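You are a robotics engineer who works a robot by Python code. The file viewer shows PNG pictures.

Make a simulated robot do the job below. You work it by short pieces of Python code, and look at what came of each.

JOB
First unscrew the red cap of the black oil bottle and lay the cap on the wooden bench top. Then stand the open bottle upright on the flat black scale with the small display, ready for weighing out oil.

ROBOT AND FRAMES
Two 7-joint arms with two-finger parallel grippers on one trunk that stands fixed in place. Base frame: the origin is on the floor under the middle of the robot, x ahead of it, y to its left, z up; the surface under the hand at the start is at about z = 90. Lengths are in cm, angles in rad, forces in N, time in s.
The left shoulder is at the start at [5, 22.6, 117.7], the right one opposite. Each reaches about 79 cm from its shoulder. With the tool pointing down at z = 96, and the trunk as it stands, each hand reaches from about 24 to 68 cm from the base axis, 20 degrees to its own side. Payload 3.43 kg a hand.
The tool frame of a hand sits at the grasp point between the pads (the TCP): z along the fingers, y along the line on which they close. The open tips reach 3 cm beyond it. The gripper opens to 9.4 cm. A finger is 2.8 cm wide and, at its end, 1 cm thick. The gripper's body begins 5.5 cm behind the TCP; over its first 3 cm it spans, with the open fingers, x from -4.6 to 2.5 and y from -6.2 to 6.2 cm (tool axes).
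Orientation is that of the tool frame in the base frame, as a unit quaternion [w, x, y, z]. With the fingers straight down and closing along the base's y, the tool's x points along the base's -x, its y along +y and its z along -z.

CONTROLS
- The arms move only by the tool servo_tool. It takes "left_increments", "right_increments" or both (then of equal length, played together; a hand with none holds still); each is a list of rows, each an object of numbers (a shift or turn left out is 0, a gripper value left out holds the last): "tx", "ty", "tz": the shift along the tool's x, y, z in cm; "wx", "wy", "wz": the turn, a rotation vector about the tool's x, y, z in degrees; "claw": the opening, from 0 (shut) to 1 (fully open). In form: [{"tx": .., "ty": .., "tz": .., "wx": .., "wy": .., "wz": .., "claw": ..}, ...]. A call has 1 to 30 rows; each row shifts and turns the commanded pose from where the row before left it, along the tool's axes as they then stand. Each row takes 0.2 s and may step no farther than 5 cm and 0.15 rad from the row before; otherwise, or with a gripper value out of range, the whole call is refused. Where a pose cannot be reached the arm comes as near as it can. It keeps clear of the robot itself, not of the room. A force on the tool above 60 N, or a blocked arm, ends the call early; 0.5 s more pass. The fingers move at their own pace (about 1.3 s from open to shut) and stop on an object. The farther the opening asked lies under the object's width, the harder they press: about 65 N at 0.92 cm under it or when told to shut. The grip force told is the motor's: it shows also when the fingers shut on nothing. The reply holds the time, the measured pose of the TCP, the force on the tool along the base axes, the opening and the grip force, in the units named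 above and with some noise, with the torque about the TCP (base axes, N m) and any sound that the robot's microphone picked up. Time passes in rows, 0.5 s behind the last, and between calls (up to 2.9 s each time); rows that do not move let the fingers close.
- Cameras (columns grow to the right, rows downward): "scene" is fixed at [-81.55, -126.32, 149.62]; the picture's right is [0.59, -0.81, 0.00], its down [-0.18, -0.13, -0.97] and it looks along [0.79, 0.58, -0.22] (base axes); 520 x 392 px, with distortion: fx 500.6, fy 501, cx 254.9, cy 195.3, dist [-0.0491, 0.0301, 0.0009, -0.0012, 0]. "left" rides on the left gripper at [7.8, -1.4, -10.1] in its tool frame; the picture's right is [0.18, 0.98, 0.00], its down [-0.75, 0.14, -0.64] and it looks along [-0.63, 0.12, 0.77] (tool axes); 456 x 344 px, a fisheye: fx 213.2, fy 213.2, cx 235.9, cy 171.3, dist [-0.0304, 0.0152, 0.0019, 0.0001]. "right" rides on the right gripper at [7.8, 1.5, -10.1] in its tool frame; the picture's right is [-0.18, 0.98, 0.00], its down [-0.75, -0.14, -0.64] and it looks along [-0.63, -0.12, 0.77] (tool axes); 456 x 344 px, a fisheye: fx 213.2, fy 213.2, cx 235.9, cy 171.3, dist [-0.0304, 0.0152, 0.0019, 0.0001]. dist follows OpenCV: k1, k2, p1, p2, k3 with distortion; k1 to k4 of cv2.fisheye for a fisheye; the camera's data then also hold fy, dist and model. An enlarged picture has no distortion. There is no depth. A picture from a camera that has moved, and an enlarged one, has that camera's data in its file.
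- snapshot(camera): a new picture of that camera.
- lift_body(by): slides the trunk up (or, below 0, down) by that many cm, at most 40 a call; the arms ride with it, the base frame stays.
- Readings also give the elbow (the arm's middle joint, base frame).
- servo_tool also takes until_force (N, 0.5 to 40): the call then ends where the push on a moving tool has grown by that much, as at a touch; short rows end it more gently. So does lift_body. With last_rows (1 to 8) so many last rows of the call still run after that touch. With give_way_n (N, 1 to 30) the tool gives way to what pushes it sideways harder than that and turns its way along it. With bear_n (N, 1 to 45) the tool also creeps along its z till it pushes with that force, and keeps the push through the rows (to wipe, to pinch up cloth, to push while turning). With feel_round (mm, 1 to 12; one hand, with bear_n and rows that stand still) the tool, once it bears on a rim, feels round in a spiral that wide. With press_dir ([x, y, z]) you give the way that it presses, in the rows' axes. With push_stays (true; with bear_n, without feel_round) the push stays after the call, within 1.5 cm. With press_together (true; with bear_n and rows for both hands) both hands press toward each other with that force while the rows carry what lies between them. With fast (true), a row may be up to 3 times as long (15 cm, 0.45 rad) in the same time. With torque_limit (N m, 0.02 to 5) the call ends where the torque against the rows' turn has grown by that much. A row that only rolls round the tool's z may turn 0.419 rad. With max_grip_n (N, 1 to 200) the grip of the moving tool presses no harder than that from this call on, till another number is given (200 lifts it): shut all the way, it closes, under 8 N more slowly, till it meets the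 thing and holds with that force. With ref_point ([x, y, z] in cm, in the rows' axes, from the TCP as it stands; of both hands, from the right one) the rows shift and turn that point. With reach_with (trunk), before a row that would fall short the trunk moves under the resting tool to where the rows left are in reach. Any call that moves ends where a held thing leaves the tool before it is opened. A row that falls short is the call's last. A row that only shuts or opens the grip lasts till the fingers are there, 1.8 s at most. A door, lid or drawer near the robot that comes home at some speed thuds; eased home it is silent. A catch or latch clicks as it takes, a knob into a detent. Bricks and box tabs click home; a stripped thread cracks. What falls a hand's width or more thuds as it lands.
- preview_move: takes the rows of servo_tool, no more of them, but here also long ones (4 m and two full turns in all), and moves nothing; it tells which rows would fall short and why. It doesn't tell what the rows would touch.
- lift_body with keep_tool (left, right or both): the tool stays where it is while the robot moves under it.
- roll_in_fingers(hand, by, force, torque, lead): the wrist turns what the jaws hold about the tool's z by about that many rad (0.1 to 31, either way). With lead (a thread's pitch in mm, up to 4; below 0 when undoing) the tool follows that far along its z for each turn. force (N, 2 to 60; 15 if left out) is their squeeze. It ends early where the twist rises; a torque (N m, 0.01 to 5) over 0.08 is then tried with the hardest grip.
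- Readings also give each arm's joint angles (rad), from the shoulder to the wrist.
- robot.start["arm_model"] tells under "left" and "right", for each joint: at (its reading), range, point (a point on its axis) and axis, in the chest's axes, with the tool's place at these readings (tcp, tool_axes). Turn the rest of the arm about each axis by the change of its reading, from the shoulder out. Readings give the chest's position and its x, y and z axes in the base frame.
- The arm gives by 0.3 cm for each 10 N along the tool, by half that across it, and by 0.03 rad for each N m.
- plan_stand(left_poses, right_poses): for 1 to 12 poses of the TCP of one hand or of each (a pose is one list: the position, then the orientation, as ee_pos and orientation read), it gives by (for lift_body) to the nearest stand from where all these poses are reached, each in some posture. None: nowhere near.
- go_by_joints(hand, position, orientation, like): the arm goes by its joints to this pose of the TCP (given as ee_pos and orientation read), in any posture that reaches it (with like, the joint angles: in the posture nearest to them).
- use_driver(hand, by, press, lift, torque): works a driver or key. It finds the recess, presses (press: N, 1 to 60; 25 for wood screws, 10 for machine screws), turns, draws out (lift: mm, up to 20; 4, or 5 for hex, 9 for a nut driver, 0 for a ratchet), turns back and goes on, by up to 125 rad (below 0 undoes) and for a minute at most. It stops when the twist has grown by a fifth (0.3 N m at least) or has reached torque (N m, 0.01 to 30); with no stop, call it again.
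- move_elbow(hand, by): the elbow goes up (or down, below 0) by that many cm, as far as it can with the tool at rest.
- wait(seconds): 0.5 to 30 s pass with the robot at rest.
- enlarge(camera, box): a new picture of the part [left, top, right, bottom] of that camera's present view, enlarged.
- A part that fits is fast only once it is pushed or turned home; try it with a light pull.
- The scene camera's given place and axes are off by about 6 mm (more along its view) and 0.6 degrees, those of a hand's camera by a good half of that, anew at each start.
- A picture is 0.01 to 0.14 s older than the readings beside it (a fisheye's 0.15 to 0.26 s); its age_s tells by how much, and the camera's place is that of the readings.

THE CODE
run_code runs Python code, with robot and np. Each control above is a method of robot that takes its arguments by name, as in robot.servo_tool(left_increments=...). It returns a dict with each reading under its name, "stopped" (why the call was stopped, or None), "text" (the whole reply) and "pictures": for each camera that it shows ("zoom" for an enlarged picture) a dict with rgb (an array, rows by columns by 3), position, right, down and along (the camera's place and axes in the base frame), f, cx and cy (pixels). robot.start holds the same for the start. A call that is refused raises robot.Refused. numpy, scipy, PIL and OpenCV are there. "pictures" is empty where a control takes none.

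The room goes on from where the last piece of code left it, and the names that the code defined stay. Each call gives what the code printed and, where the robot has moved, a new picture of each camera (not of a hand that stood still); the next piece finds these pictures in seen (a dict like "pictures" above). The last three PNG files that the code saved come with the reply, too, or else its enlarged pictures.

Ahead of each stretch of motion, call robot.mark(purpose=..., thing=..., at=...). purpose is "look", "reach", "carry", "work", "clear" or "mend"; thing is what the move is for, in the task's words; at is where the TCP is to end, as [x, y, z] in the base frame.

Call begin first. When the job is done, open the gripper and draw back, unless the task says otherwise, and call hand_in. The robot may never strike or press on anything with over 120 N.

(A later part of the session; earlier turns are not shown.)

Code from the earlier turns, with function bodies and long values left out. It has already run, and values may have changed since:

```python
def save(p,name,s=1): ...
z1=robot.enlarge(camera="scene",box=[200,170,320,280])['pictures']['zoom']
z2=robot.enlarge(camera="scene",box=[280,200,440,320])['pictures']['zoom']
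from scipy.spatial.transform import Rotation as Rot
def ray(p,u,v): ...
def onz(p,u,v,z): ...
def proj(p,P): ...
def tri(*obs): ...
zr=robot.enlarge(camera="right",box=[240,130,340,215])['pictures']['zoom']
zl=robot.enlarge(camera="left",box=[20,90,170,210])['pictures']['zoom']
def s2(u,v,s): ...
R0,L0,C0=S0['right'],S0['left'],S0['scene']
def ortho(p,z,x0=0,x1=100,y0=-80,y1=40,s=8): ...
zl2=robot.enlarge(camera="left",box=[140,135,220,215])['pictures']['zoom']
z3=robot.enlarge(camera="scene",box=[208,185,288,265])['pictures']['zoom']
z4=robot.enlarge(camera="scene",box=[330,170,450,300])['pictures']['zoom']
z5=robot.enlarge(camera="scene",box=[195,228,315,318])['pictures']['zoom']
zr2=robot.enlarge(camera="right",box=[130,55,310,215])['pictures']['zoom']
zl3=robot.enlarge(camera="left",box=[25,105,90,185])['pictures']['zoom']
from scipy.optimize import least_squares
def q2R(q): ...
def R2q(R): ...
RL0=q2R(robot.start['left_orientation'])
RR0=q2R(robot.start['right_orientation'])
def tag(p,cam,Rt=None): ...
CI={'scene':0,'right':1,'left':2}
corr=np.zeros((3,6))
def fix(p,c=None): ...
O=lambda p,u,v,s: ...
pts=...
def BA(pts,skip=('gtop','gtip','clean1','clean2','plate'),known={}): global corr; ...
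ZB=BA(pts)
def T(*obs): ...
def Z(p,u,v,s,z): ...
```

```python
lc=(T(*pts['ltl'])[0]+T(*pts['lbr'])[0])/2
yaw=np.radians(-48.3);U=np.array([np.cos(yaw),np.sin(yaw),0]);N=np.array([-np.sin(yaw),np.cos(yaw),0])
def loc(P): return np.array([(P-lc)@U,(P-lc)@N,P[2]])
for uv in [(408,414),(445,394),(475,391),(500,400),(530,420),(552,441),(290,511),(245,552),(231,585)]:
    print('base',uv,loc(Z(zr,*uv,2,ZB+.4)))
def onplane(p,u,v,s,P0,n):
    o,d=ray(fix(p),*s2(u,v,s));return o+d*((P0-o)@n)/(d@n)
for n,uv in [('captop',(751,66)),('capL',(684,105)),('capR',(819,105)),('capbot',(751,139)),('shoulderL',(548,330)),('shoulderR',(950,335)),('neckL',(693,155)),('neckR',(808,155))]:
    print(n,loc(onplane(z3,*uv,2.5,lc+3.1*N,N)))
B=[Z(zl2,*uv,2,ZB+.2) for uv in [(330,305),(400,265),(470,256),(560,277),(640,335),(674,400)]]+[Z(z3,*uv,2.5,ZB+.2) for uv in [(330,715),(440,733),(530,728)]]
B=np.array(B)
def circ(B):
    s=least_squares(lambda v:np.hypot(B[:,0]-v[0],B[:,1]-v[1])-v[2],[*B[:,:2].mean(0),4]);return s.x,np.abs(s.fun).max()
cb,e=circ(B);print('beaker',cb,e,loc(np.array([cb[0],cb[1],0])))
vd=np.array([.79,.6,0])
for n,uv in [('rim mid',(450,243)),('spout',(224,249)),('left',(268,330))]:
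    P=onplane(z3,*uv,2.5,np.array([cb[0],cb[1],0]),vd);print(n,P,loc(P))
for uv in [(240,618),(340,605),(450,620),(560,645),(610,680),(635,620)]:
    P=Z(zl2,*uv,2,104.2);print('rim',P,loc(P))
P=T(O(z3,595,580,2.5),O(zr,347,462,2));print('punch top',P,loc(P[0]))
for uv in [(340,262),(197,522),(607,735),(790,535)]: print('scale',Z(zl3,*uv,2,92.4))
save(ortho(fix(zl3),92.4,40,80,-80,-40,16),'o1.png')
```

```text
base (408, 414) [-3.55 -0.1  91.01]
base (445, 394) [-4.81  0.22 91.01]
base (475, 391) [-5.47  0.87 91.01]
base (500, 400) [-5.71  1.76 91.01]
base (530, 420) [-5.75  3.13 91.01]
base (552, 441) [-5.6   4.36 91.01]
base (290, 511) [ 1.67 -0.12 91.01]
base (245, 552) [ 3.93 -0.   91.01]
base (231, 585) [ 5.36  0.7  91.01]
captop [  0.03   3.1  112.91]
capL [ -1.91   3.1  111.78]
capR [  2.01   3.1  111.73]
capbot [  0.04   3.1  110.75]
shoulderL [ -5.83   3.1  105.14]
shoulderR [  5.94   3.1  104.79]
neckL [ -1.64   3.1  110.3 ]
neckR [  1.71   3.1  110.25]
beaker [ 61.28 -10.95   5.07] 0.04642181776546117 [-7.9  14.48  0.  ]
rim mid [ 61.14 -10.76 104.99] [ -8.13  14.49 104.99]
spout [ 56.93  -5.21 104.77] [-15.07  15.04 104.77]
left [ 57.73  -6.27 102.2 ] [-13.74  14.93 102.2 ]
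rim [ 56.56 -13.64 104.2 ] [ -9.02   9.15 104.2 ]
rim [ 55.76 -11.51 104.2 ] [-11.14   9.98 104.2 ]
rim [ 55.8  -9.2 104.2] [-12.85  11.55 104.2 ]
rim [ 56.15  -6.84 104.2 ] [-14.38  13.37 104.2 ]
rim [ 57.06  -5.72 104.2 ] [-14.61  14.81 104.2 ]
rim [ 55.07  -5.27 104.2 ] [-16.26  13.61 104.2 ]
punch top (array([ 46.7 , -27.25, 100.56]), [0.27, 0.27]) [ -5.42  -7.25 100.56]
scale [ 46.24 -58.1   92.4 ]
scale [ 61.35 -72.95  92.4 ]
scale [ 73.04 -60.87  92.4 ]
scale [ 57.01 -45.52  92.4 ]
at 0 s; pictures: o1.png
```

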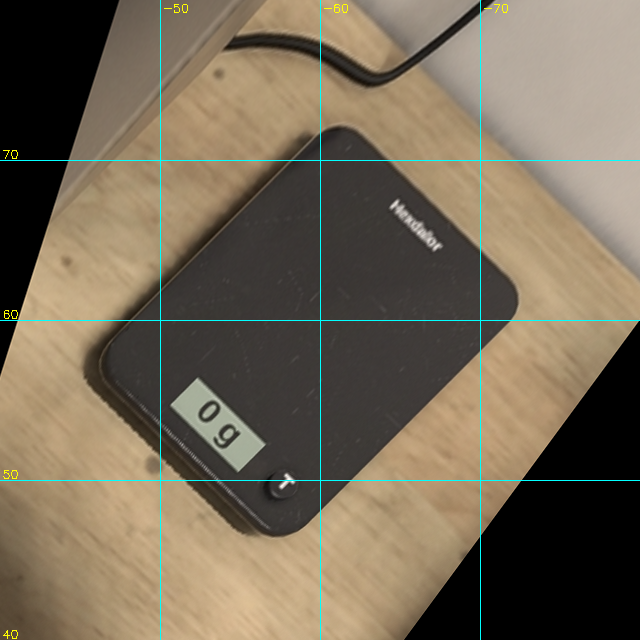

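```python
z6=tag(robot.enlarge(camera="scene",box=[105,85,185,170])['pictures']['zoom'],'scene')
z7=tag(robot.enlarge(camera="scene",box=[170,95,250,195])['pictures']['zoom'],'scene')
zr3=tag(robot.enlarge(camera="right",box=[330,120,456,340])['pictures']['zoom'],'right',RR0)
save(z6,'z6.png',2.5);save(z7,'z7.png',2.5);save(L0,'l.png',2.5)
```

```text
at 0 s; pictures: z6.png, z7.png, l.png
```

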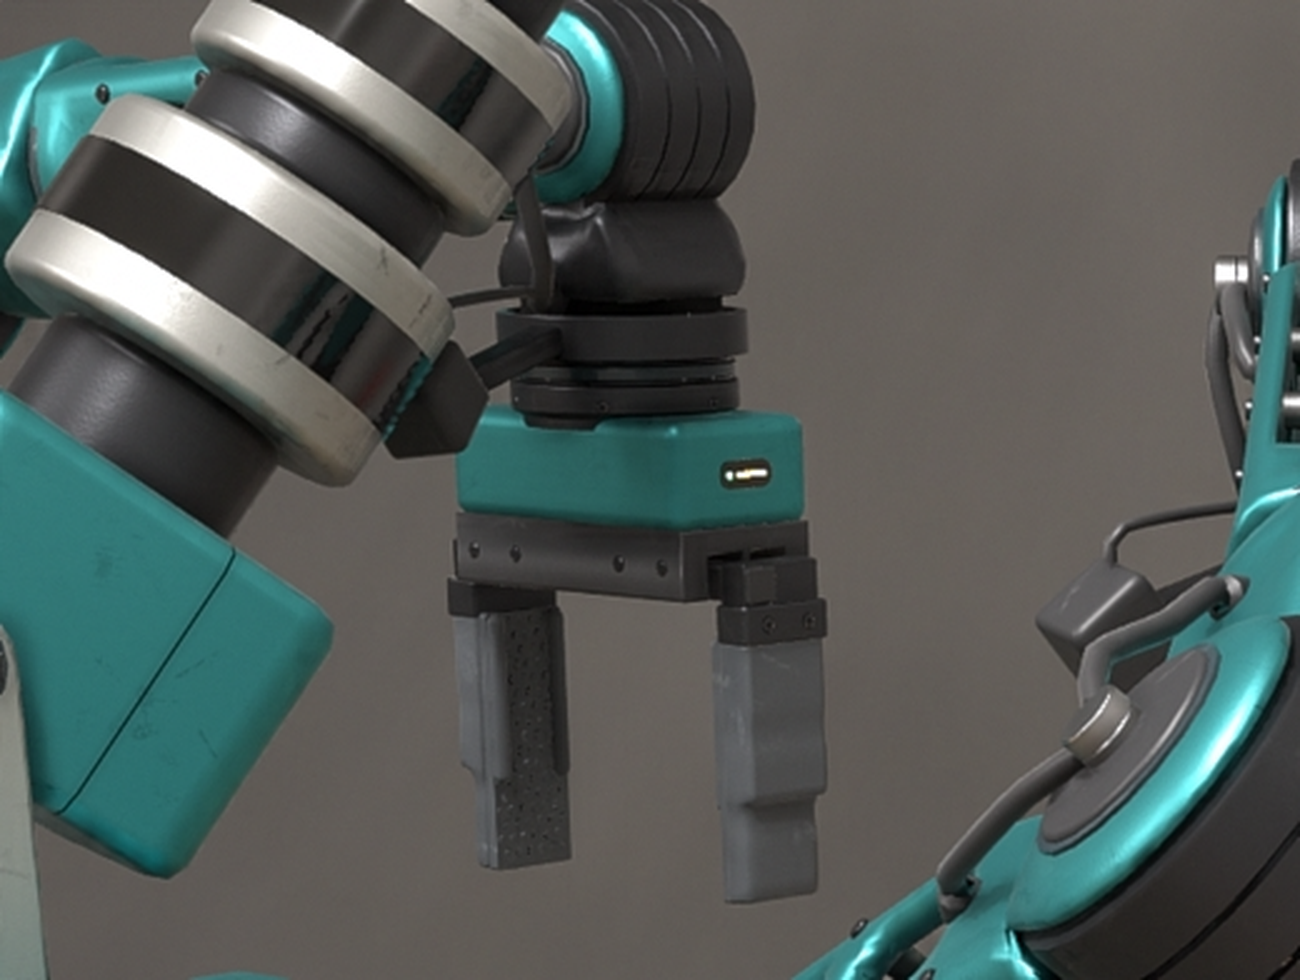

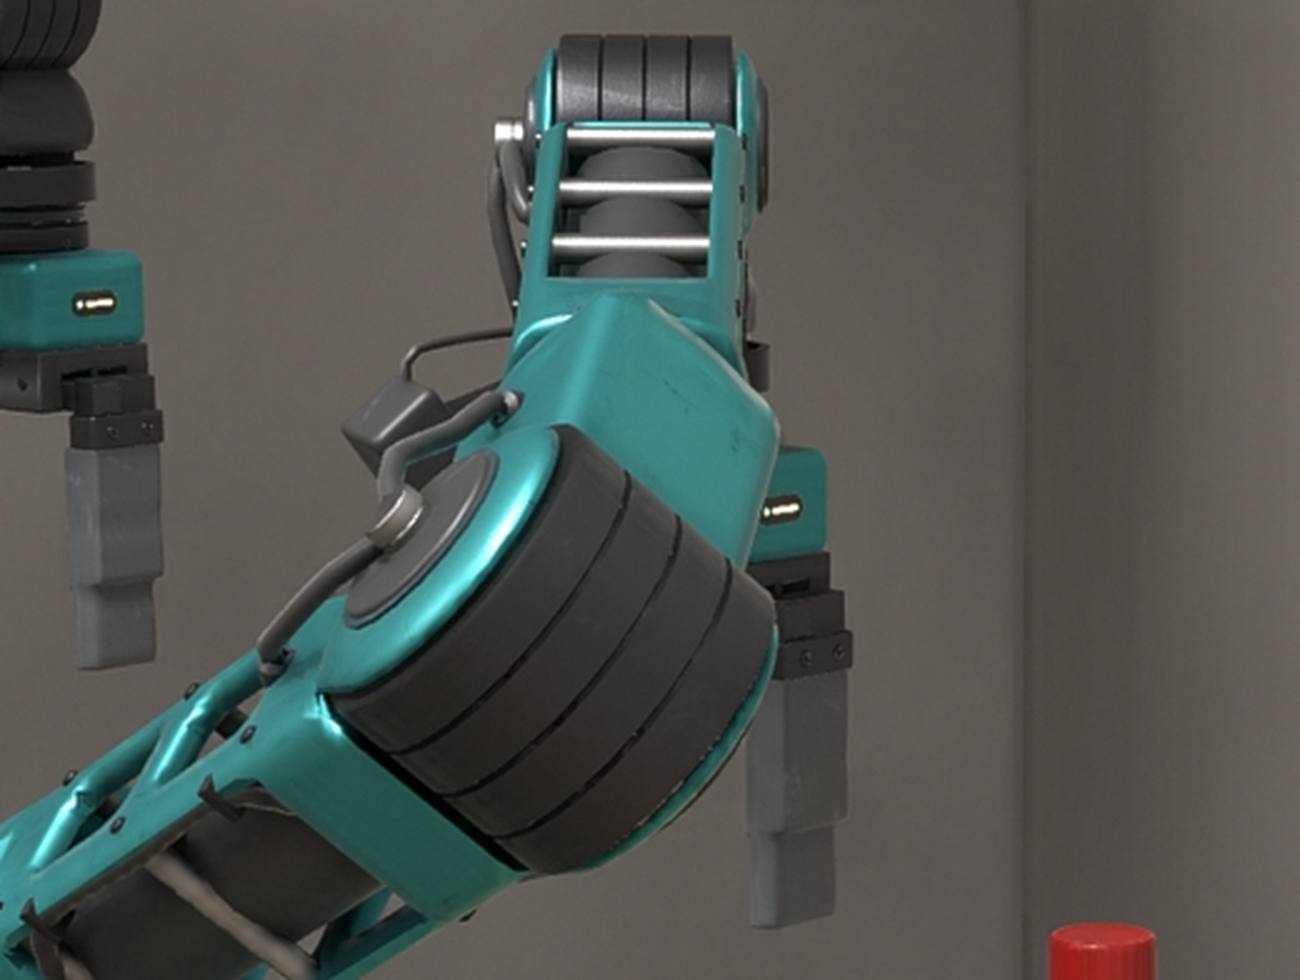

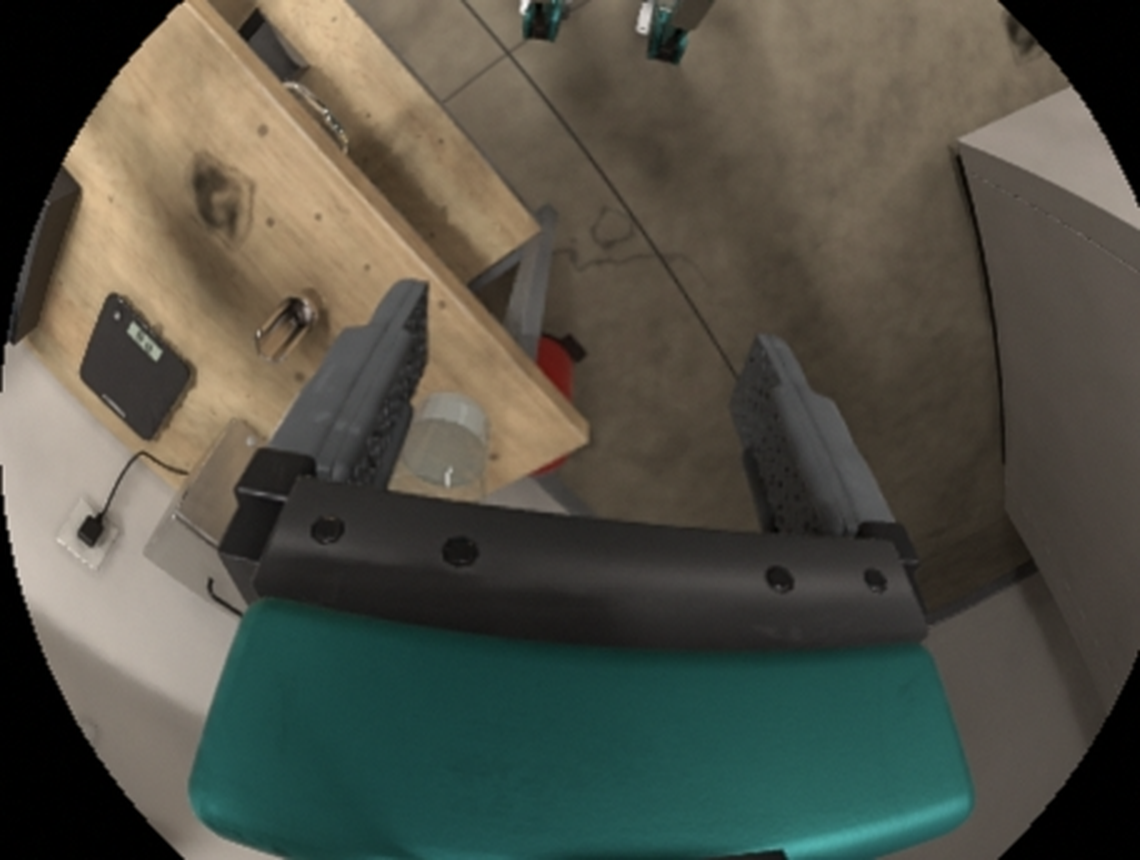

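```python
PL0=np.array(robot.start['left_ee_pos']);PR0=np.array(robot.start['right_ee_pos'])
g={'s1':[O(z6,662,567,2.5),O(L0,327,529,2.5)],'s2':[O(z6,619,563,2.5),O(L0,460,551,2.5)],'s3':[O(z6,515,553,2.5),O(L0,779,579,2.5)],'s4':[O(z6,474,549,2.5),O(L0,875,581,2.5)],
'railc':[O(z6,685,599,2.5),O(L0,298,478,2.5)],'railc2':[O(z6,457,578,2.5),O(L0,893,543,2.5)],'tipL':[O(z6,498,868,2.5),O(L0,757,337,2.5)],'tipL2':[O(z6,571,858,2.5),O(L0,730,405,2.5)],'tipR':[O(z6,725,901,2.5),O(L0,429,283,2.5)],'blk':[O(z6,753,644,2.5),O(L0,257,449,2.5)]}
for n in g:
    P,e=T(*g[n]);print(n,RL0.T@(P-PL0),e)
AM=robot.start['arm_model']
def FK(h,q,cz=117.6):
    m=AM[h];R=np.eye(3);t=np.zeros(3);ps=[]
    for i in range(7):
        p=np.array(m['point'][i]);a=np.array(m['axis'][i]);a=a/np.linalg.norm(a)
        ps.append(R@p+t+[0,0,cz])
        Ri=Rot.from_rotvec(a*(q[i]-m['at'][i])).as_matrix()
        t=t+R@(p-Ri@p);R=R@Ri
    return R@np.array(m['tcp'])+t+[0,0,cz],R@np.array(m['tool_axes']).T,np.array(ps)
def IK(h,P,R,q0,cz=117.6,w=.02):
    rg=np.array(AM[h]['range']);q0=np.clip(q0,rg[:,0]+1e-3,rg[:,1]-1e-3)
    def f(q):
        p,r,_=FK(h,q,cz);return np.r_[p-P,30*Rot.from_matrix(r@R.T).as_rotvec(),w*(q-q0)]
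    s=least_squares(f,q0,bounds=(rg[:,0],rg[:,1]));return s.x,np.linalg.norm(s.fun[:6])
def side(yawd,tilt):
    a=np.radians(yawd);t=np.radians(tilt)
    z=np.array([np.cos(a)*np.cos(t),np.sin(a)*np.cos(t),-np.sin(t)]);x=np.array([np.cos(a)*np.sin(t),np.sin(a)*np.sin(t),np.cos(t)])
    return np.stack([x,np.cross(z,x),z],1)
def down(yawd): return side(yawd,90)   # yaw = direction of tool x
qR=np.array(robot.start['right_joint angles']);qL=np.array(robot.start['left_joint angles'])
BC=lc+3.2*N
rng=np.random.default_rng(0)
for name,P,R in [('grasp',np.r_[(BC-1.8*U)[:2],102.5],side(-48.3,20)),('scale',np.array([59,-59,104.3]),side(-45,20)),('hold',np.array([40,-25,102.5]),side(-20,20))]:
    print(name)
    q,e=IK('right',P,R,qR);print(' near',q,round(e,2),FK('right',q)[2][3])
    for k in range(6):
        rg=np.array(AM['right']['range']);q,e=IK('right',P,R,rng.uniform(rg[:,0],rg[:,1]))
        if e<.1: print('   ',q,FK('right',q)[2][3])
```

```text
s1 [ 2.6  -3.8  -6.52] [0.2, 0.2]
s2 [ 2.66 -2.1  -6.55] [0.2, 0.2]
s3 [ 3.1   1.69 -6.73] [0.12, 0.12]
s4 [ 3.34  3.06 -6.82] [0.05, 0.05]
railc [ 2.5  -4.57 -5.7 ] [0.19, 0.19]
railc2 [ 3.14  3.99 -5.94] [0.01, 0.01]
tipL [1.68 4.54 2.59] [0.04, 0.04]
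tipL2 [-0.88  4.51  2.62] [0.06, 0.06]
tipR [ 1.54 -4.7   2.72] [0.08, 0.08]
blk [ 1.55 -6.16 -4.46] [0.23, 0.23]
grasp
 near [-1.    2.57  0.26  2.2  -2.86  1.43 -3.  ] 23.39 [ 27.77 -38.67 129.8 ]
    [ 0.94  0.41 -1.02  1.68  2.85  1.94  1.39] [ 28.73 -33.11 101.71]
    [ 1.41  0.52 -1.64  1.68 -2.86  1.94  1.86] [ 32.05 -35.8  113.12]
scale
 near [-1.13  2.57 -0.28  1.18 -2.86  0.5  -3.  ] 12.02 [ 28.56 -39.57 126.67]
    [ 0.62  0.47  0.26  1.41 -0.23 -0.99 -2.71] [ 22.19 -36.83  96.91]
    [ 0.97  1.15 -0.96  1.41  0.19 -1.01 -1.82] [ 17.08 -49.66 110.8 ]
    [ 1.68 -0.12  1.95  1.4   2.86  0.42 -1.62] [ 35.28 -20.76 120.24]
    [-0.92  2.57 -0.14  1.4   0.51 -0.62 -0.56] [ 26.4  -39.34 131.29]
hold
 near [-1.07  2.57  0.25  2.51 -2.86  1.78 -3.  ] 19.77 [ 28.51 -38.69 128.27]
at 0 s; pictures: none, as the robot has not moved
```

```python
FL=np.diag([-1.,-1,1])
def flip(y,t): return side(y,t)@FL
def rows_from(poses,claws=None):
    rows=[]
    for i in range(1,len(poses)):
        (p0,r0),(p1,r1)=poses[i-1],poses[i]
        t=r0.T@(np.array(p1)-p0);w=np.degrees(Rot.from_matrix(r0.T@r1).as_rotvec())
        d=dict(zip(['tx','ty','tz','wx','wy','wz'],map(float,np.r_[t,w])))
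        if claws is not None: d['claw']=float(claws if np.isscalar(claws) else claws[i-1])
        rows.append(d)
    return rows
def ease(n,a=.2):
    t=(np.arange(n)+.5)/n;v=np.minimum(1,np.minimum(t,1-t)/a);return np.r_[0,np.cumsum(v)/v.sum()]
def slerp(R0_,R1_,s): return R0_@Rot.from_rotvec(s*Rot.from_matrix(R0_.T@R1_).as_rotvec()).as_matrix()
def track(h,poses,q,every=3):
    for i,(p,r) in enumerate(poses):
        q,e=IK(h,p,r,q)
        if i%every==0 or i==len(poses)-1: print(i,q,round(e,2),FK(h,q)[2][3])
    return q
def mx(rows): return max(np.linalg.norm([r['tx'],r['ty'],r['tz']]) for r in rows),np.radians(max(np.linalg.norm([r['wx'],r['wy'],r['wz']]) for r in rows))
RLg=flip(-48.3,35);PLg=np.r_[(BC-2.6*U)[:2],103]
PLpre=PLg-10*RLg[:,2]+[0,0,1]
ss=ease(30,.08)
posL=[(PL0+(PLpre-PL0)*s,slerp(RL0,RLg,s)) for s in ss]
print('left');q=track('left',posL+[(PLg,RLg)],qL)
PRpre=np.r_[BC[:2],120]
posR=[(PR0+(PRpre-PR0)*s,down(180-230*s)) for s in ss]
print('right');q=track('right',posR,qR)
Pc=np.r_[BC[:2],113.7]
seq=[(Pc,down(-50+a)) for a in range(0,271,30)]+[(np.array([46,-42,118]),down(180)),(np.array([46,-42,93.7]),down(135)),(np.array([46,-38,115]),flip(-48,70)),(np.r_[(BC-8*U)[:2],113],flip(-48.3,50)),(np.r_[(BC-2.5*U)[:2],103],flip(-48.3,45)),(np.r_[(BC-2.5*U)[:2],108],flip(-48.3,45)),(np.array([50,-42,108]),flip(-48.3,45)),(np.array([58,-58,105]),flip(-45,45))]
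print('seq');q=track('right',seq,q,1)
print(mx(rows_from(posL)),mx(rows_from(posR)))
print(robot.preview_move(left_increments=rows_from(posL),right_increments=rows_from(posR))['text'])
print(robot.preview_move(left_increments=rows_from(posL[::5]+[(PLg,RLg)]))['text'])
print(robot.preview_move(right_increments=rows_from(posR[::6]+seq))['text'])
```

```text
left
0 [ 2.48  0.25 -1.6   1.65 -0.67  1.69 -1.7 ] 0.0 [ 23.4   28.05 141.23]
3 [ 2.46  0.24 -1.61  1.66 -0.75  1.62 -1.74] 0.0 [ 23.97  27.71 140.85]
6 [ 2.42  0.22 -1.62  1.69 -0.87  1.51 -1.81] 0.0 [ 24.92  27.21 140.16]
9 [ 2.38  0.2  -1.65  1.71 -1.    1.4  -1.87] 0.0 [ 25.9   26.76 139.35]
12 [ 2.34  0.19 -1.68  1.73 -1.13  1.28 -1.92] 0.0 [ 26.91  26.31 138.41]
15 [ 2.29  0.17 -1.72  1.74 -1.27  1.15 -1.96] 0.0 [ 27.96  25.83 137.33]
18 [ 2.24  0.15 -1.77  1.74 -1.42  1.02 -1.98] 0.0 [ 29.05  25.28 136.08]
21 [ 2.18  0.13 -1.82  1.73 -1.58  0.89 -2.  ] 0.0 [ 30.17  24.65 134.61]
24 [ 2.11  0.11 -1.87  1.69 -1.75  0.76 -2.  ] 0.0 [ 31.33  23.93 132.83]
27 [ 2.03  0.08 -1.92  1.63 -1.93  0.63 -2.  ] 0.0 [ 32.55  23.15 130.56]
30 [ 1.97  0.07 -1.93  1.58 -2.05  0.56 -2.  ] 0.0 [ 33.29  22.67 128.86]
31 [ 1.75 -0.2  -1.99  1.1  -1.93  0.44 -2.24] 0.0 [ 34.1   14.86 122.17]
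right
0 [ 0.31  2.05  0.39  2.1  -0.77  1.88 -2.46] 0.0 [  2.26 -49.22 132.04]
3 [ 0.24  2.15  0.36  2.06 -0.76  1.78 -2.26] 0.0 [  2.72 -47.67 134.67]
6 [ 0.13  2.31  0.33  1.98 -0.72  1.63 -1.93] 0.0 [  4.29 -44.68 138.51]
9 [ 0.01  2.46  0.29  1.89 -0.65  1.51 -1.59] 0.0 [  6.62 -41.28 141.56]
12 [-0.11  2.57  0.28  1.78 -0.59  1.45 -1.22] 0.0 [  9.72 -38.64 143.02]
15 [-0.27  2.57  0.4   1.65 -0.63  1.47 -0.75] 0.0 [ 13.58 -38.45 142.11]
18 [-0.43  2.57  0.54  1.51 -0.69  1.51 -0.29] 0.0 [ 17.45 -38.25 140.53]
21 [-0.62  2.57  0.73  1.35 -0.8   1.59  0.18] 0.0 [ 21.42 -37.99 138.08]
24 [-0.87  2.57  1.07  1.16 -1.02  1.73  0.65] 0.0 [ 25.85 -37.64 133.88]
27 [-1.15  2.57  1.54  1.05 -1.36  1.89  1.12] 1.6 [ 29.29 -37.43 128.35]
30 [-1.15  2.57  1.51  1.05 -1.35  1.83  1.37] 3.36 [ 29.32 -37.43 128.3 ]
seq
0 [-1.15  2.57  1.3   1.1  -1.25  1.67  1.37] 2.05 [ 29.45 -37.49 127.91]
1 [-1.15  2.57  1.3   1.1  -1.25  1.67  0.84] 2.05 [ 29.45 -37.49 127.91]
2 [-1.15  2.57  1.3   1.1  -1.25  1.67  0.32] 2.05 [ 29.45 -37.49 127.91]
3 [-1.15  2.57  1.3   1.1  -1.25  1.67 -0.2 ] 2.06 [ 29.45 -37.49 127.91]
4 [-1.15  2.57  1.3   1.1  -1.25  1.67 -0.73] 2.06 [ 29.45 -37.49 127.91]
5 [-1.15  2.57  1.3   1.1  -1.25  1.67 -1.25] 2.06 [ 29.45 -37.49 127.91]
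6 [-1.15  2.57  1.3   1.1  -1.25  1.67 -1.77] 2.06 [ 29.45 -37.49 127.91]
7 [-1.15  2.57  1.3   1.1  -1.25  1.67 -2.3 ] 2.06 [ 29.45 -37.49 127.91]
8 [-1.15  2.57  1.3   1.1  -1.25  1.67 -2.82] 2.06 [ 29.45 -37.49 127.91]
9 [-1.15  2.53  1.37  1.33 -1.33  1.65 -3.  ] 7.11 [ 28.89 -38.46 127.78]
10 [-0.98  2.09  1.34  1.34 -1.35  1.92 -2.85] 0.0 [ 19.09 -48.   126.59]
11 [-1.15  2.03  0.83  1.54 -1.37  1.22 -2.03] 0.0 [ 19.1  -49.11 122.4 ]
12 [-0.69  2.09  0.94  1.76 -1.5   1.61 -1.73] 0.0 [ 16.48 -48.11 129.53]
13 [-1.15  2.57  1.37  1.76 -1.88  1.77 -1.23] 2.22 [ 29.42 -37.47 128.02]
14 [-1.15  2.57  1.01  1.75 -2.01  1.46 -1.11] 2.86 [ 29.55 -37.69 127.36]
15 [-1.15  2.57  1.15  1.7  -1.99  1.58 -1.21] 1.74 [ 29.52 -37.58 127.61]
16 [-1.04  1.99  1.05  1.92 -2.17  1.49 -1.52] 0.0 [ 17.56 -49.57 123.87]
17 [-1.15  2.04  0.96  1.26 -2.03  0.97 -1.99] 0.0 [ 19.35 -48.92 122.73]
(np.float64(1.1784926305458203), np.float64(0.045397781572566576)) (np.float64(1.2587877292208602), np.float64(0.14509363661157726))
right hand would fall short: row 26, 27, 28, 29 (row 26: joint 1, 2 at its end (1 is at the shoulder); short by 0.9 cm and 0.105 rad; another posture of the arm reaches the last pose; with reach_with the robot looks for a place from which the rows are in reach)
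every row is in reach
right hand would fall short: row 5, 6, 7, 8, 9, 10, 11, 12, 13, 14, 15, 16, 19, 20, 21 (row 5: joint 1, 2 at its end (1 is at the shoulder); short by 4.6 cm and 0.506 rad; another posture of the arm reaches the last pose; with reach_with the robot looks for a place from which the rows are in reach)
at 0 s; pictures: scene
```

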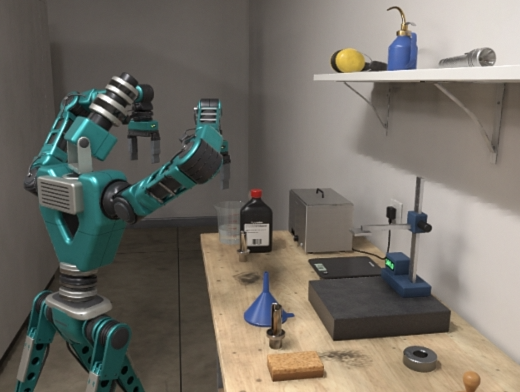

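```python
rg=np.array(AM['right']['range'])
PRpre=np.r_[BC[:2],120.5]
for q0 in ([2.0,.4,-1.6,1.1,-1.3,1.9,2],[2.2,.3,-2.2,1.1,-.8,1.9,2],[2.3,.1,-2.5,1.1,-.5,1.9,2],[1.7,.5,-1.4,1.1,-1.5,1.9,2]):
    q,e=IK('right',PRpre,down(-110),np.array(q0));print(q,e,FK('right',q)[2][3])
qg,e=IK('right',PRpre,down(-110),np.array([2.2,.3,-2.2,1.1,-.8,1.9,2]))
for s in np.linspace(0,1,11):
    p,r,ps=FK('right',qR+(qg-qR)*s);print(round(s,1),p,r[:,2],ps[3])
seq=[(Pc,down(-110+a)) for a in range(0,301,100)]+[(np.array([46,-42,118]),down(180)),(np.array([46,-42,93.7]),down(135)),(np.array([46,-38,115]),flip(-48,70)),(np.r_[(BC-8*U)[:2],113],flip(-48.3,50)),(np.r_[(BC-2.5*U)[:2],103],flip(-48.3,45)),(np.r_[(BC-2.5*U)[:2],108],flip(-48.3,45)),(np.array([50,-42,108]),flip(-48.3,45)),(np.array([58,-58,105]),flip(-45,45))]
q=track('right',seq,qg,1)
print(robot.plan_stand(left_poses=[list(PLg)+R2q(RLg)],right_poses=[list(map(float,p))+R2q(r) for p,r in seq])['text'])
```

```text
[ 2.    0.38 -1.67  0.71 -1.35  1.91  2.27] 1.5700045491166517e-05 [ 31.49 -31.88 129.36]
[ 2.18  0.31 -2.25  0.71 -0.86  1.74  2.18] 1.4411393312128217e-05 [ 29.89 -30.21 133.37]
[ 2.25  0.23 -2.57  0.71 -0.58  1.66  2.09] 1.2560105553718711e-05 [ 29.25 -28.33 135.08]
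[ 1.91  0.37 -1.42  0.71 -1.57  1.99  2.28] 1.9425941952132838e-05 [ 32.23 -31.84 127.57]
0.0 [ 24.47 -32.81 123.32] [-0.  0. -1.] [  2.25 -49.21 132.06]
0.1 [ 26.76 -36.13 122.26] [ 0.02  0.28 -0.96] [  2.29 -51.49 126.7 ]
0.2 [ 29.86 -38.21 119.89] [ 0.03  0.51 -0.86] [  4.25 -52.73 121.65]
0.3 [ 33.82 -38.34 116.85] [-0.01  0.66 -0.75] [  7.86 -52.87 117.61]
0.4 [ 38.26 -36.38 113.88] [-0.08  0.75 -0.65] [ 12.62 -51.93 115.14]
0.5 [ 42.61 -32.81 111.49] [-0.17  0.77 -0.61] [ 17.86 -49.99 114.54]
0.6 [ 46.44 -28.66 109.94] [-0.25  0.73 -0.64] [ 22.86 -47.15 115.86]
0.7 [ 49.72 -25.11 109.39] [-0.3   0.62 -0.72] [ 26.98 -43.59 118.89]
0.8 [ 52.77 -23.12 110.33] [-0.28  0.47 -0.84] [ 29.7  -39.46 123.19]
0.9 [ 55.73 -23.02 113.67] [-0.18  0.26 -0.95] [ 30.7  -34.95 128.22]
1.0 [ 58.12 -24.34 120.5 ] [ 0.  0. -1.] [ 29.89 -30.21 133.37]
0 [ 2.14  0.39 -2.28  0.93 -0.89  1.55  2.26] 0.0 [ 29.87 -32.72 131.92]
1 [ 2.07  0.43 -2.1   0.93 -1.04  1.62  0.56] 0.0 [ 30.3  -33.79 130.28]
2 [ 2.01  0.46 -1.95  0.93 -1.16  1.67 -1.16] 0.0 [ 30.68 -34.39 128.9 ]
3 [ 1.96  0.47 -1.83  0.93 -1.25  1.72 -2.89] 0.0 [ 30.98 -34.73 127.78]
4 [ 2.19  1.05 -1.84  1.34 -1.34  1.91 -2.85] 0.0 [ 18.97 -47.96 126.9 ]
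5 [ 1.79  1.17 -2.03  1.54 -1.47  1.32 -2.01] 0.0 [ 18.47 -49.78 119.73]
6 [ 2.21  1.11 -1.89  1.76 -1.6   1.73 -1.72] 0.0 [ 17.62 -48.89 126.23]
7 [ 2.06  0.47 -1.89  1.67 -1.79  1.72 -1.2 ] 0.0 [ 29.95 -34.65 130.18]
8 [ 1.89  0.5  -2.04  1.64 -2.04  1.55 -1.13] 0.0 [ 31.46 -35.5  125.31]
9 [ 1.97  0.51 -2.    1.63 -1.97  1.6  -1.21] 0.0 [ 30.57 -35.76 127.55]
10 [ 2.11  1.15 -2.09  1.92 -2.17  1.49 -1.52] 0.0 [ 17.56 -49.57 123.89]
11 [ 1.94  1.12 -2.1   1.26 -2.06  0.99 -2.01] 0.0 [ 19.26 -49.1  122.01]
by: 0.0
at 0 s; pictures: scene
```

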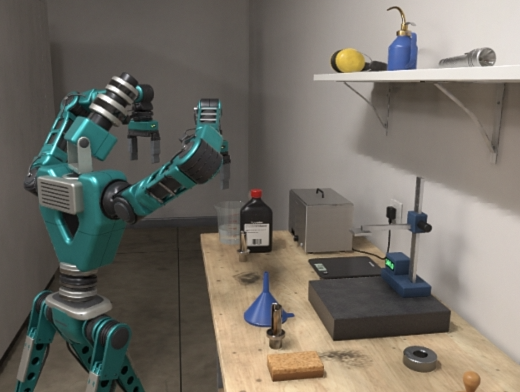

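```python
for P,yw in (([42,-33,118],-20),([45,-33,117],-20),([40,-36,117],-20),([42,-31,122],-20)):
  for q0 in ([2.3,.9,-1.9,1.5,-1.1,1.9,1],[2.6,.7,-2.2,1.5,-.8,1.7,1]):
    qg,e=IK('right',np.array(P),down(yw),np.array(q0))
    pp=[FK('right',qR+(qg-qR)*s) for s in np.linspace(0,1,21)]
    print(P,qg,round(e,2),'elbow',pp[-1][2][3],'minz',round(min(p[0][2] for p in pp),1),'tilt',round(max(np.degrees(np.arccos(-p[1][2,2])) for p in pp)),'y',round(min(p[0][1] for p in pp),1),round(max(p[0][1] for p in pp),1))
```

```text
code12:6: RuntimeWarning: invalid value encountered in arccos
  print(P,qg,round(e,2),'elbow',pp[-1][2][3],'minz',round(min(p[0][2] for p in pp),1),'tilt',round(max(np.degrees(np.arccos(-p[1][2,2])) for p in pp)),'y',round(min(p[0][1] for p in pp),1),round(max(p[0][1] for p in pp),1))
[42, -33, 118] [ 2.31  1.04 -1.91  1.67 -1.18  1.84  0.97] 0.0 elbow [ 18.   -47.85 128.49] minz 115.3 tilt 26 y -38.1 -32.3
[42, -33, 118] [ 2.6   0.94 -2.34  1.67 -1.03  1.66  0.88] 0.0 elbow [ 15.96 -46.29 133.21] minz 114.7 tilt 32 y -36.8 -29.1
[45, -33, 117] [ 2.25  0.97 -1.93  1.56 -1.2   1.79  0.91] 0.0 elbow [ 19.89 -46.64 128.79] minz 114.2 tilt 28 y -38.4 -32.1
[45, -33, 117] [ 2.52  0.87 -2.34  1.56 -1.02  1.62  0.82] 0.0 elbow [ 18.15 -44.91 133.55] minz 113.4 tilt 34 y -36.9 -28.6
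[40, -36, 117] [ 2.33  1.16 -1.92  1.73 -1.22  1.87  0.93] 0.0 elbow [ 15.59 -49.63 126.67] minz 114.9 tilt 22 y -38.8 -32.8
[40, -36, 117] [ 2.65  1.06 -2.36  1.73 -1.09  1.71  0.85] 0.0 elbow [ 13.75 -48.44 131.03] minz 114.3 tilt 28 y -37.5 -32.1
[42, -31, 122] [ 2.35  0.95 -1.88  1.6  -1.12  1.9   1.  ] 0.0 elbow [ 19.   -46.24 130.64] minz 117.3 tilt 28 y -37.9 -30.5
[42, -31, 122] [ 2.63  0.86 -2.29  1.6  -0.95  1.73  0.89] 0.0 elbow [ 16.48 -44.57 135.23] minz 116.7 tilt 34 y -36.7 -27.7
at 0 s; pictures: none, as the robot has not moved
```

```python
robot.mark(purpose="reach",thing="red cap of the oil bottle",at=[float(BC[0]),float(BC[1]),113.7])
qg,e=IK('right',np.array([42,-31,122]),down(-20),np.array([2.35,.95,-1.9,1.6,-1.12,1.9,1]))
r=robot.go_by_joints(hand="right",position=[42,-31,122],orientation=R2q(down(-20)),like=[float(x) for x in qg])
print(r['text'])
```

```text
time: 4.3
left_ee_pos: [28.33, -0.59, 127.23]
left_orientation: [0.0, -0.001, 1.0, -0.001]
left_ft_force: [0.4, 0.4, -0.3]
left_moment: [-0.03, 0.05, 0.02]
left_finger_gap: 9.39
left_grasp_force: 0.0
left_joint angles: [2.487, 0.25, -1.607, 1.653, -0.668, 1.679, -1.702]
left_elbow: [23.24, 27.91, 141.32]
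right_ee_pos: [42.03, -31.05, 121.94]
right_orientation: [0.0, 0.985, -0.174, -0.003]
right_ft_force: [0.4, 0.2, 1.1]
right_moment: [0.01, 0.01, -0.01]
right_finger_gap: 9.38
right_grasp_force: 0.1
right_joint angles: [2.346, 0.953, -1.871, 1.593, -1.115, 1.904, 0.998]
right_elbow: [19.19, -46.36, 130.46]
trunk travel left (down, up): [-20.4, 6.3]
chest position: [0.1, 0.01, 117.52]
chest axes: [[1.0, 0.0, 0.0], [0.0, 1.0, -0.0001], [0.0, 0.0001, 1.0]]
at 4 s; pictures: scene, right
```

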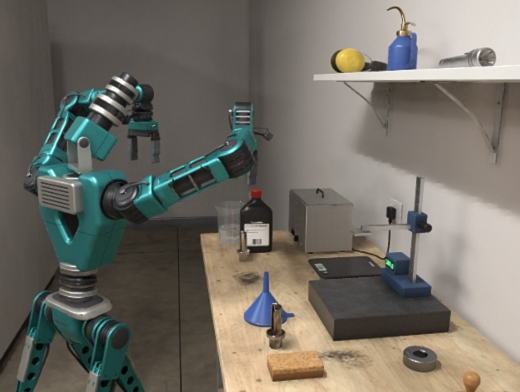

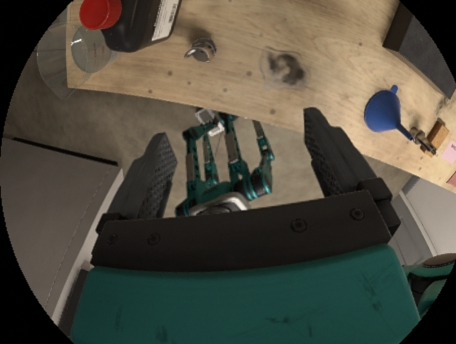

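```python
last=r
def pose(h,r=None):
    r=r or last;return np.array(r[h+'_ee_pos'],float),q2R(r[h+'_orientation'])
def zoom(cam,box): return tag(robot.enlarge(camera=cam,box=box)['pictures']['zoom'],cam,None if cam=='scene' else pose(cam)[1])
a1=zoom('right',[50,0,190,100]);a2=zoom('right',[140,10,320,110]);a3=zoom('right',[300,0,440,140])
save(a1,'a1.png',2.5);save(a2,'a2.png',2);save(a3,'a3.png',2)
```

```text
at 4 s; pictures: a1.png, a2.png, a3.png
```

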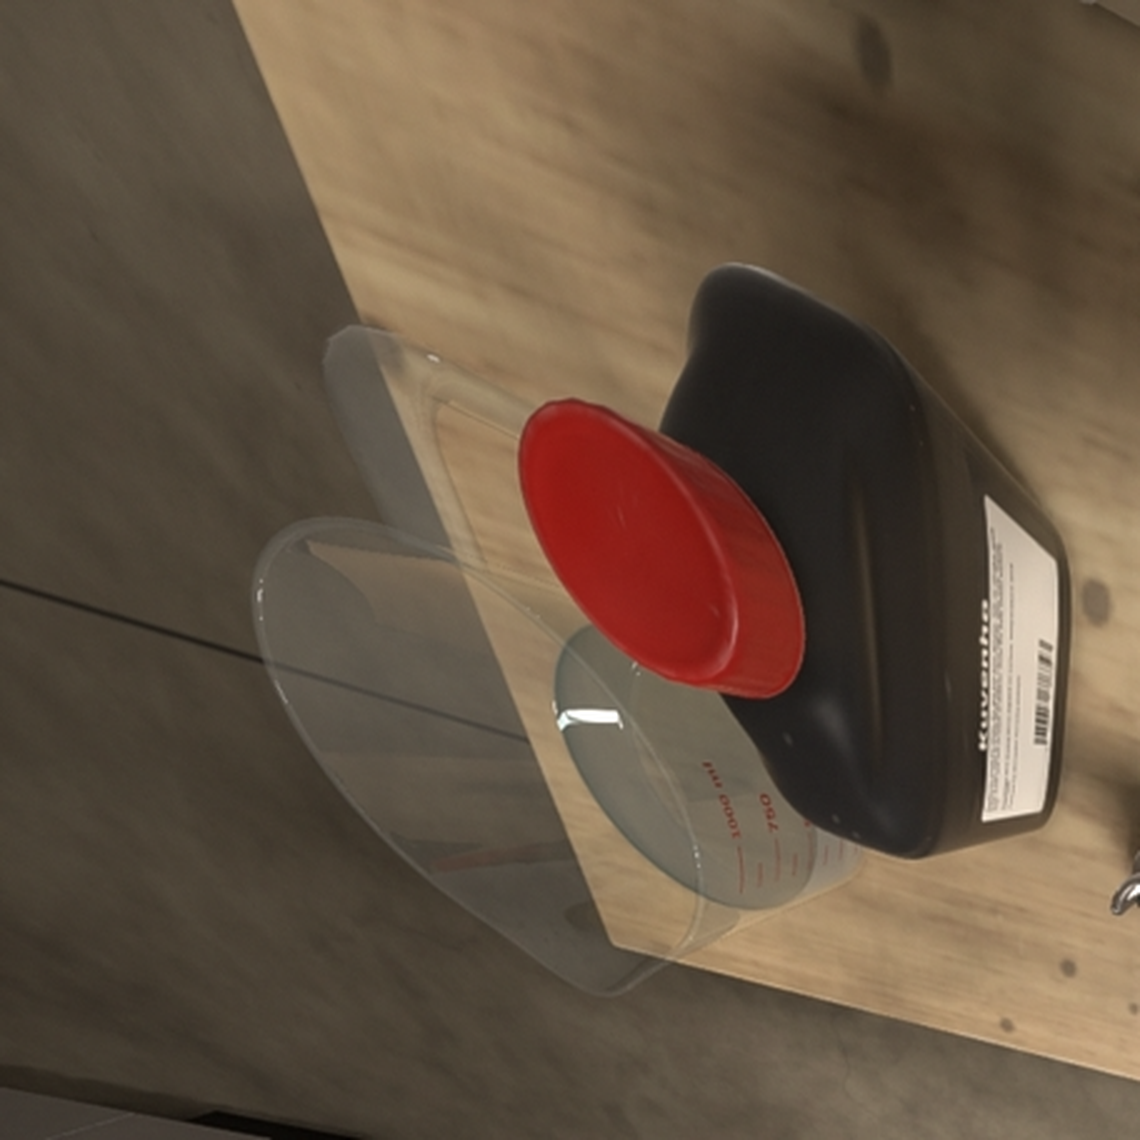

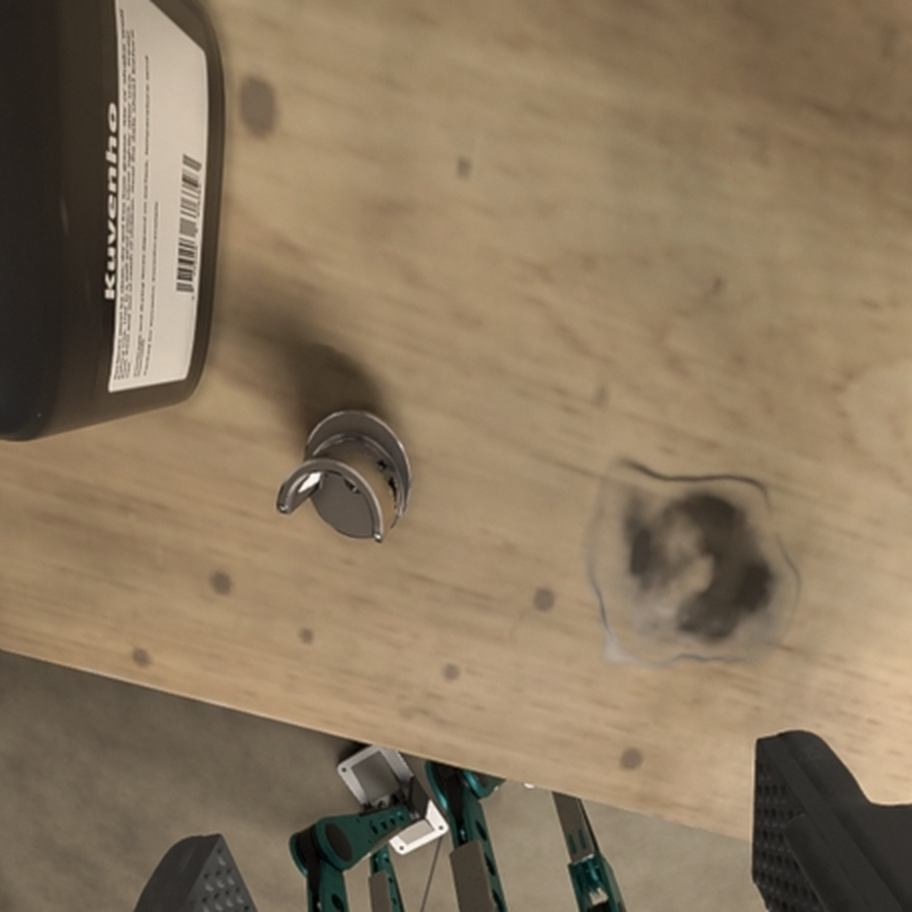

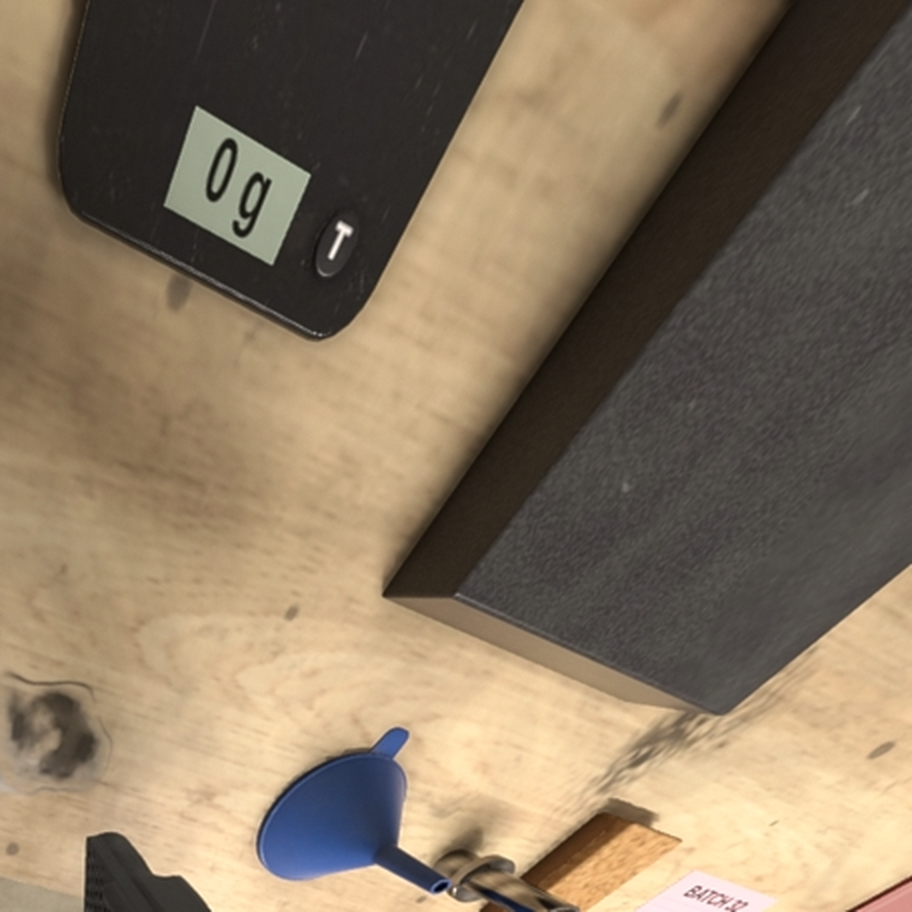

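```python
for n,o in {'b1':O(a2,631,758,2),'b2':O(a2,543,599,2),'b3':O(a2,451,672,2),'b6':O(a2,306,635,2),'b5':O(a2,258,106,2),'b8':O(a2,464,167,2),'b4':O(a3,292,612,2),'b7':O(a3,178,293,2),'d1':O(a3,164,205,2),'d2':O(a3,197,106,2),'btn':O(a3,339,243,2),'funnel':O(a3,440,886,2),'ltl':O(a1,981,822,2.5),'lbr':O(a1,1058,561,2.5)}.items(): pts[n].append(o)
pts['b11']=[O(z5,293,300,2.5),O(a2,220,582,2)];pts['b12']=[O(z5,143,267,2.5),O(a2,141,657,2)]
pts['ltr']=[O(z3,908,471,2.5),O(a1,985,493,2.5)]
ZB=BA(pts)
for n in pts: print(n,T(*pts[n]))
lt,lr=T(*pts['ltl'])[0],T(*pts['ltr'])[0];lc=(lt+lr)/2;yaw=np.arctan2(*(lr-lt)[1::-1]);print(np.degrees(yaw))
U=np.array([np.cos(yaw),np.sin(yaw),0]);N=np.array([-np.sin(yaw),np.cos(yaw),0])
rim=[(519,455),(533,412),(565,400),(610,412),(668,463),(718,540),(738,620),(724,675),(690,684),(640,662),(575,603),(535,530)]
for zt in (112.2,112.6,113):
    c,e=circ(np.array([Z(a1,*uv,2.5,zt) for uv in rim]));P=np.array([c[0],c[1],zt]);print(zt,c,e,loc(P),(proj(fix(z3),P)+.5)*2.5)
print('spout',T(O(z3,224,249,2.5),O(a1,608,996,2.5)))
for uv in [(460,560),(545,640),(630,730),(680,810),(703,890),(690,945),(608,996),(400,850),(255,620),(320,517)]:
    print(uv,loc(Z(a1,*uv,2.5,104.7)))
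for uv in [(690,330),(735,263),(860,325),(925,420),(938,830),(905,858),(830,832),(775,780)]:
    print('body',uv,loc(Z(a1,*uv,2.5,105)))
```

```text
cost 25.723468673044913 bench 90.52942184472747
[[-0.03  0.05  0.24]
 [-0.09 -0.57  0.21]
 [-0.07  0.   -0.12]] [[-0.28 -0.51 -0.07]
 [-0.18 -0.5  -0.46]
 [-0.16  0.    0.3 ]]
b1 (array([ 28.59, -32.23,  90.5 ]), [0.05, 0.17, 0.05, 0.16])
b2 (array([ 38.41, -31.76,  90.49]), [0.04, 0.14, 0.03, 0.14])
b3 (array([ 37.68, -25.92,  90.48]), [0.06, 0.16, 0.03, 0.13])
b4 (array([ 35.03, -56.15,  90.58]), [0.04, 0.09, 0.05, 0.1])
b5 (array([ 57.93, -30.35,  90.59]), [0.01, 0.12, 0.1, 0.07])
b6 (array([ 42.9 , -20.47,  90.44]), [0.08, 0.1, 0.09, 0.13])
b7 (array([ 52.53, -51.73,  90.61]), [0.04, 0.11, 0.03, 0.06])
b8 (array([ 53.03, -35.92,  90.55]), [0.02, 0.03, 0.04])
b9 (array([ 62.17, -38.88,  90.52]), [0.01, 0.01])
b10 (array([ 11.39, -47.74,  90.6 ]), [0.05, 0.05])
funnel (array([ 17.02, -58.02, 103.08]), [0.12, 0.13, 0.19])
d1 (array([ 55.13, -50.85,  92.43]), [0.07, 0.01, 0.04, 0.05])
d2 (array([ 56.87, -52.54,  92.4 ]), [0.18, 0.08, 0.08, 0.14])
btn (array([ 49.95, -57.73,  92.71]), [0.09, 0.03, 0.08])
logo (array([ 66.24, -66.16,  92.44]), [0.08, 0.08])
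bc1 (array([ 55.  , -25.52,  96.02]), [0.02, 0.02])
bc2 (array([ 57.27, -28.05,  95.99]), [0.04, 0.04])
ltl (array([ 53.39, -23.32, 101.48]), [0.04, 0.05, 0.05])
lbr (array([ 59.1 , -29.92,  93.45]), [0.02, 0.13, 0.11])
plate (array([ 33.18, -61.52,  96.46]), [0.13, 0.13])
sock1 (array([ 82.12, -65.08, 111.66]), [0.01, 0.01])
sock2 (array([ 76.7 , -70.98, 111.62]), [0.02, 0.02])
clean1 (array([ 65.27, -41.37, 108.67]), [0.05, 0.05])
clean2 (array([ 77.12, -53.45, 108.54]), [0.01, 0.01])
gtop (array([ 42.56, -87.23, 127.18]), [0.08, 0.08])
gtip (array([ 29.4 , -74.39, 114.17]), [0.48, 0.48])
b11 (array([ 47.04, -18.34,  90.46]), [0.03, 0.03])
b12 (array([ 46.44, -12.36,  90.48]), [0.03, 0.03])
ltr (array([ 59.13, -29.94, 101.54]), [0.03, 0.03])
-49.0181432405585
112.2 [ 58.74 -24.44   1.92] 0.05013629926327967 [ -0.03   3.31 112.2 ] [[751.05  87.48]]
112.6 [ 58.55 -24.64   1.88] 0.04912276092841128 [ -0.     3.03 112.6 ] [[752.83  76.03]]
113 [ 58.35 -24.84   1.84] 0.048109222591925294 [  0.02   2.75 113.  ] [[754.63  64.53]]
spout (array([ 56.67,  -6.19, 104.9 ]), [0.15, 0.15])
(460, 560) [ -2.25  13.5  104.7 ]
(545, 640) [ -3.4   11.84 104.7 ]
(630, 730) [ -4.98  10.04 104.7 ]
(680, 810) [ -6.89   9.08 104.7 ]
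(703, 890) [ -9.41   8.95 104.7 ]
(690, 945) [-11.75   9.95 104.7 ]
(608, 996) [-15.11  13.79 104.7 ]
(400, 850) [-11.58  19.2  104.7 ]
(255, 620) [ -5.77  20.05 104.7 ]
(320, 517) [ -2.56  16.86 104.7 ]
body (690, 330) [  4.29   5.86 105.  ]
body (735, 263) [  5.69   4.58 105.  ]
body (860, 325) [  5.76   1.81 105.  ]
body (925, 420) [  4.78   0.33 105.  ]
body (938, 830) [ -4.45   0.23 105.  ]
body (905, 858) [ -5.73   1.41 105.  ]
body (830, 832) [ -5.77   3.92 105.  ]
body (775, 780) [ -4.79   5.52 105.  ]
at 4 s; pictures: none, as the robot has not moved
```

```python
BC=np.array([58.25,-24.72,0]);YB=-48.7
U=np.array([np.cos(np.radians(YB)),np.sin(np.radians(YB)),0]);N=np.array([-U[1],U[0],0])
RLg=flip(YB,35);PLg=BC-2.6*U+[0,0,103]
PLpre=PLg-9.5*RLg[:,2]+[0,0,1]
pl,rl=pose('left');pr,rr=pose('right')
n=20;ss=ease(n,.2)
posL=[(pl+(PLpre-pl)*s,slerp(rl,RLg,s)) for s in ss]
PRpre=BC+[0,0,118.5]
posR=[(pr,rr)]+[(pr+(PRpre-pr)*s,down(-20-112*s)) for s in ss[1:]]
rowsL=rows_from(posL,np.linspace(1,.82,n+1)[1:]);rowsR=rows_from(posR,np.linspace(1,.62,n+1)[1:])
print(mx(rowsL),mx(rowsR))
t=robot.preview_move(left_increments=rowsL,right_increments=rowsR)['text'];print(t)
if 'every row is in reach' in t:
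    robot.mark(purpose="reach",thing="black oil bottle (left hand) and its red cap (right hand)",at=[float(x) for x in PLg])
    last=robot.servo_tool(left_increments=rowsL,right_increments=rowsR);print(last['text'],PLpre,PRpre)
```

```text
(np.float64(2.086952891312113), np.float64(0.07877077392724047)) (np.float64(1.1092489364993807), np.float64(0.12217304763960328))
every row is in reach
time: 8.7
left_ee_pos: [51.26, -16.86, 109.41]
left_orientation: [0.421, 0.369, 0.806, -0.193]
left_ft_force: [0.5, 0.2, 0.3]
left_moment: [0.01, 0.0, -0.02]
left_finger_gap: 7.79
left_grasp_force: 0.1
left_joint angles: [1.958, 0.045, -1.937, 1.546, -2.04, 0.538, -2.023]
left_elbow: [33.46, 22.2, 128.47]
right_ee_pos: [58.09, -24.63, 118.66]
right_orientation: [0.001, -0.408, 0.913, -0.002]
right_ft_force: [0.4, -0.7, 0.6]
right_moment: [-0.04, -0.03, -0.02]
right_finger_gap: 6.02
right_grasp_force: 0.0
right_joint angles: [2.114, 0.38, -2.07, 0.785, -1.028, 1.737, 2.625]
right_elbow: [30.24, -32.16, 131.76]
left joints allow a turn about the tool's z of: [2.269, -5.585]
right joints allow a turn about the tool's z of: [0.349, -5.585]
trunk travel left (down, up): [-20.4, 6.3]
chest position: [0.09, -0.0, 117.49]
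chest axes: [[1.0, 0.0, 0.0001], [0.0, 1.0, 0.0], [-0.0001, 0.0, 1.0]] [ 51.4  -16.92 109.45] [ 58.25 -24.72 118.5 ]
at 9 s; pictures: scene, right, left
```

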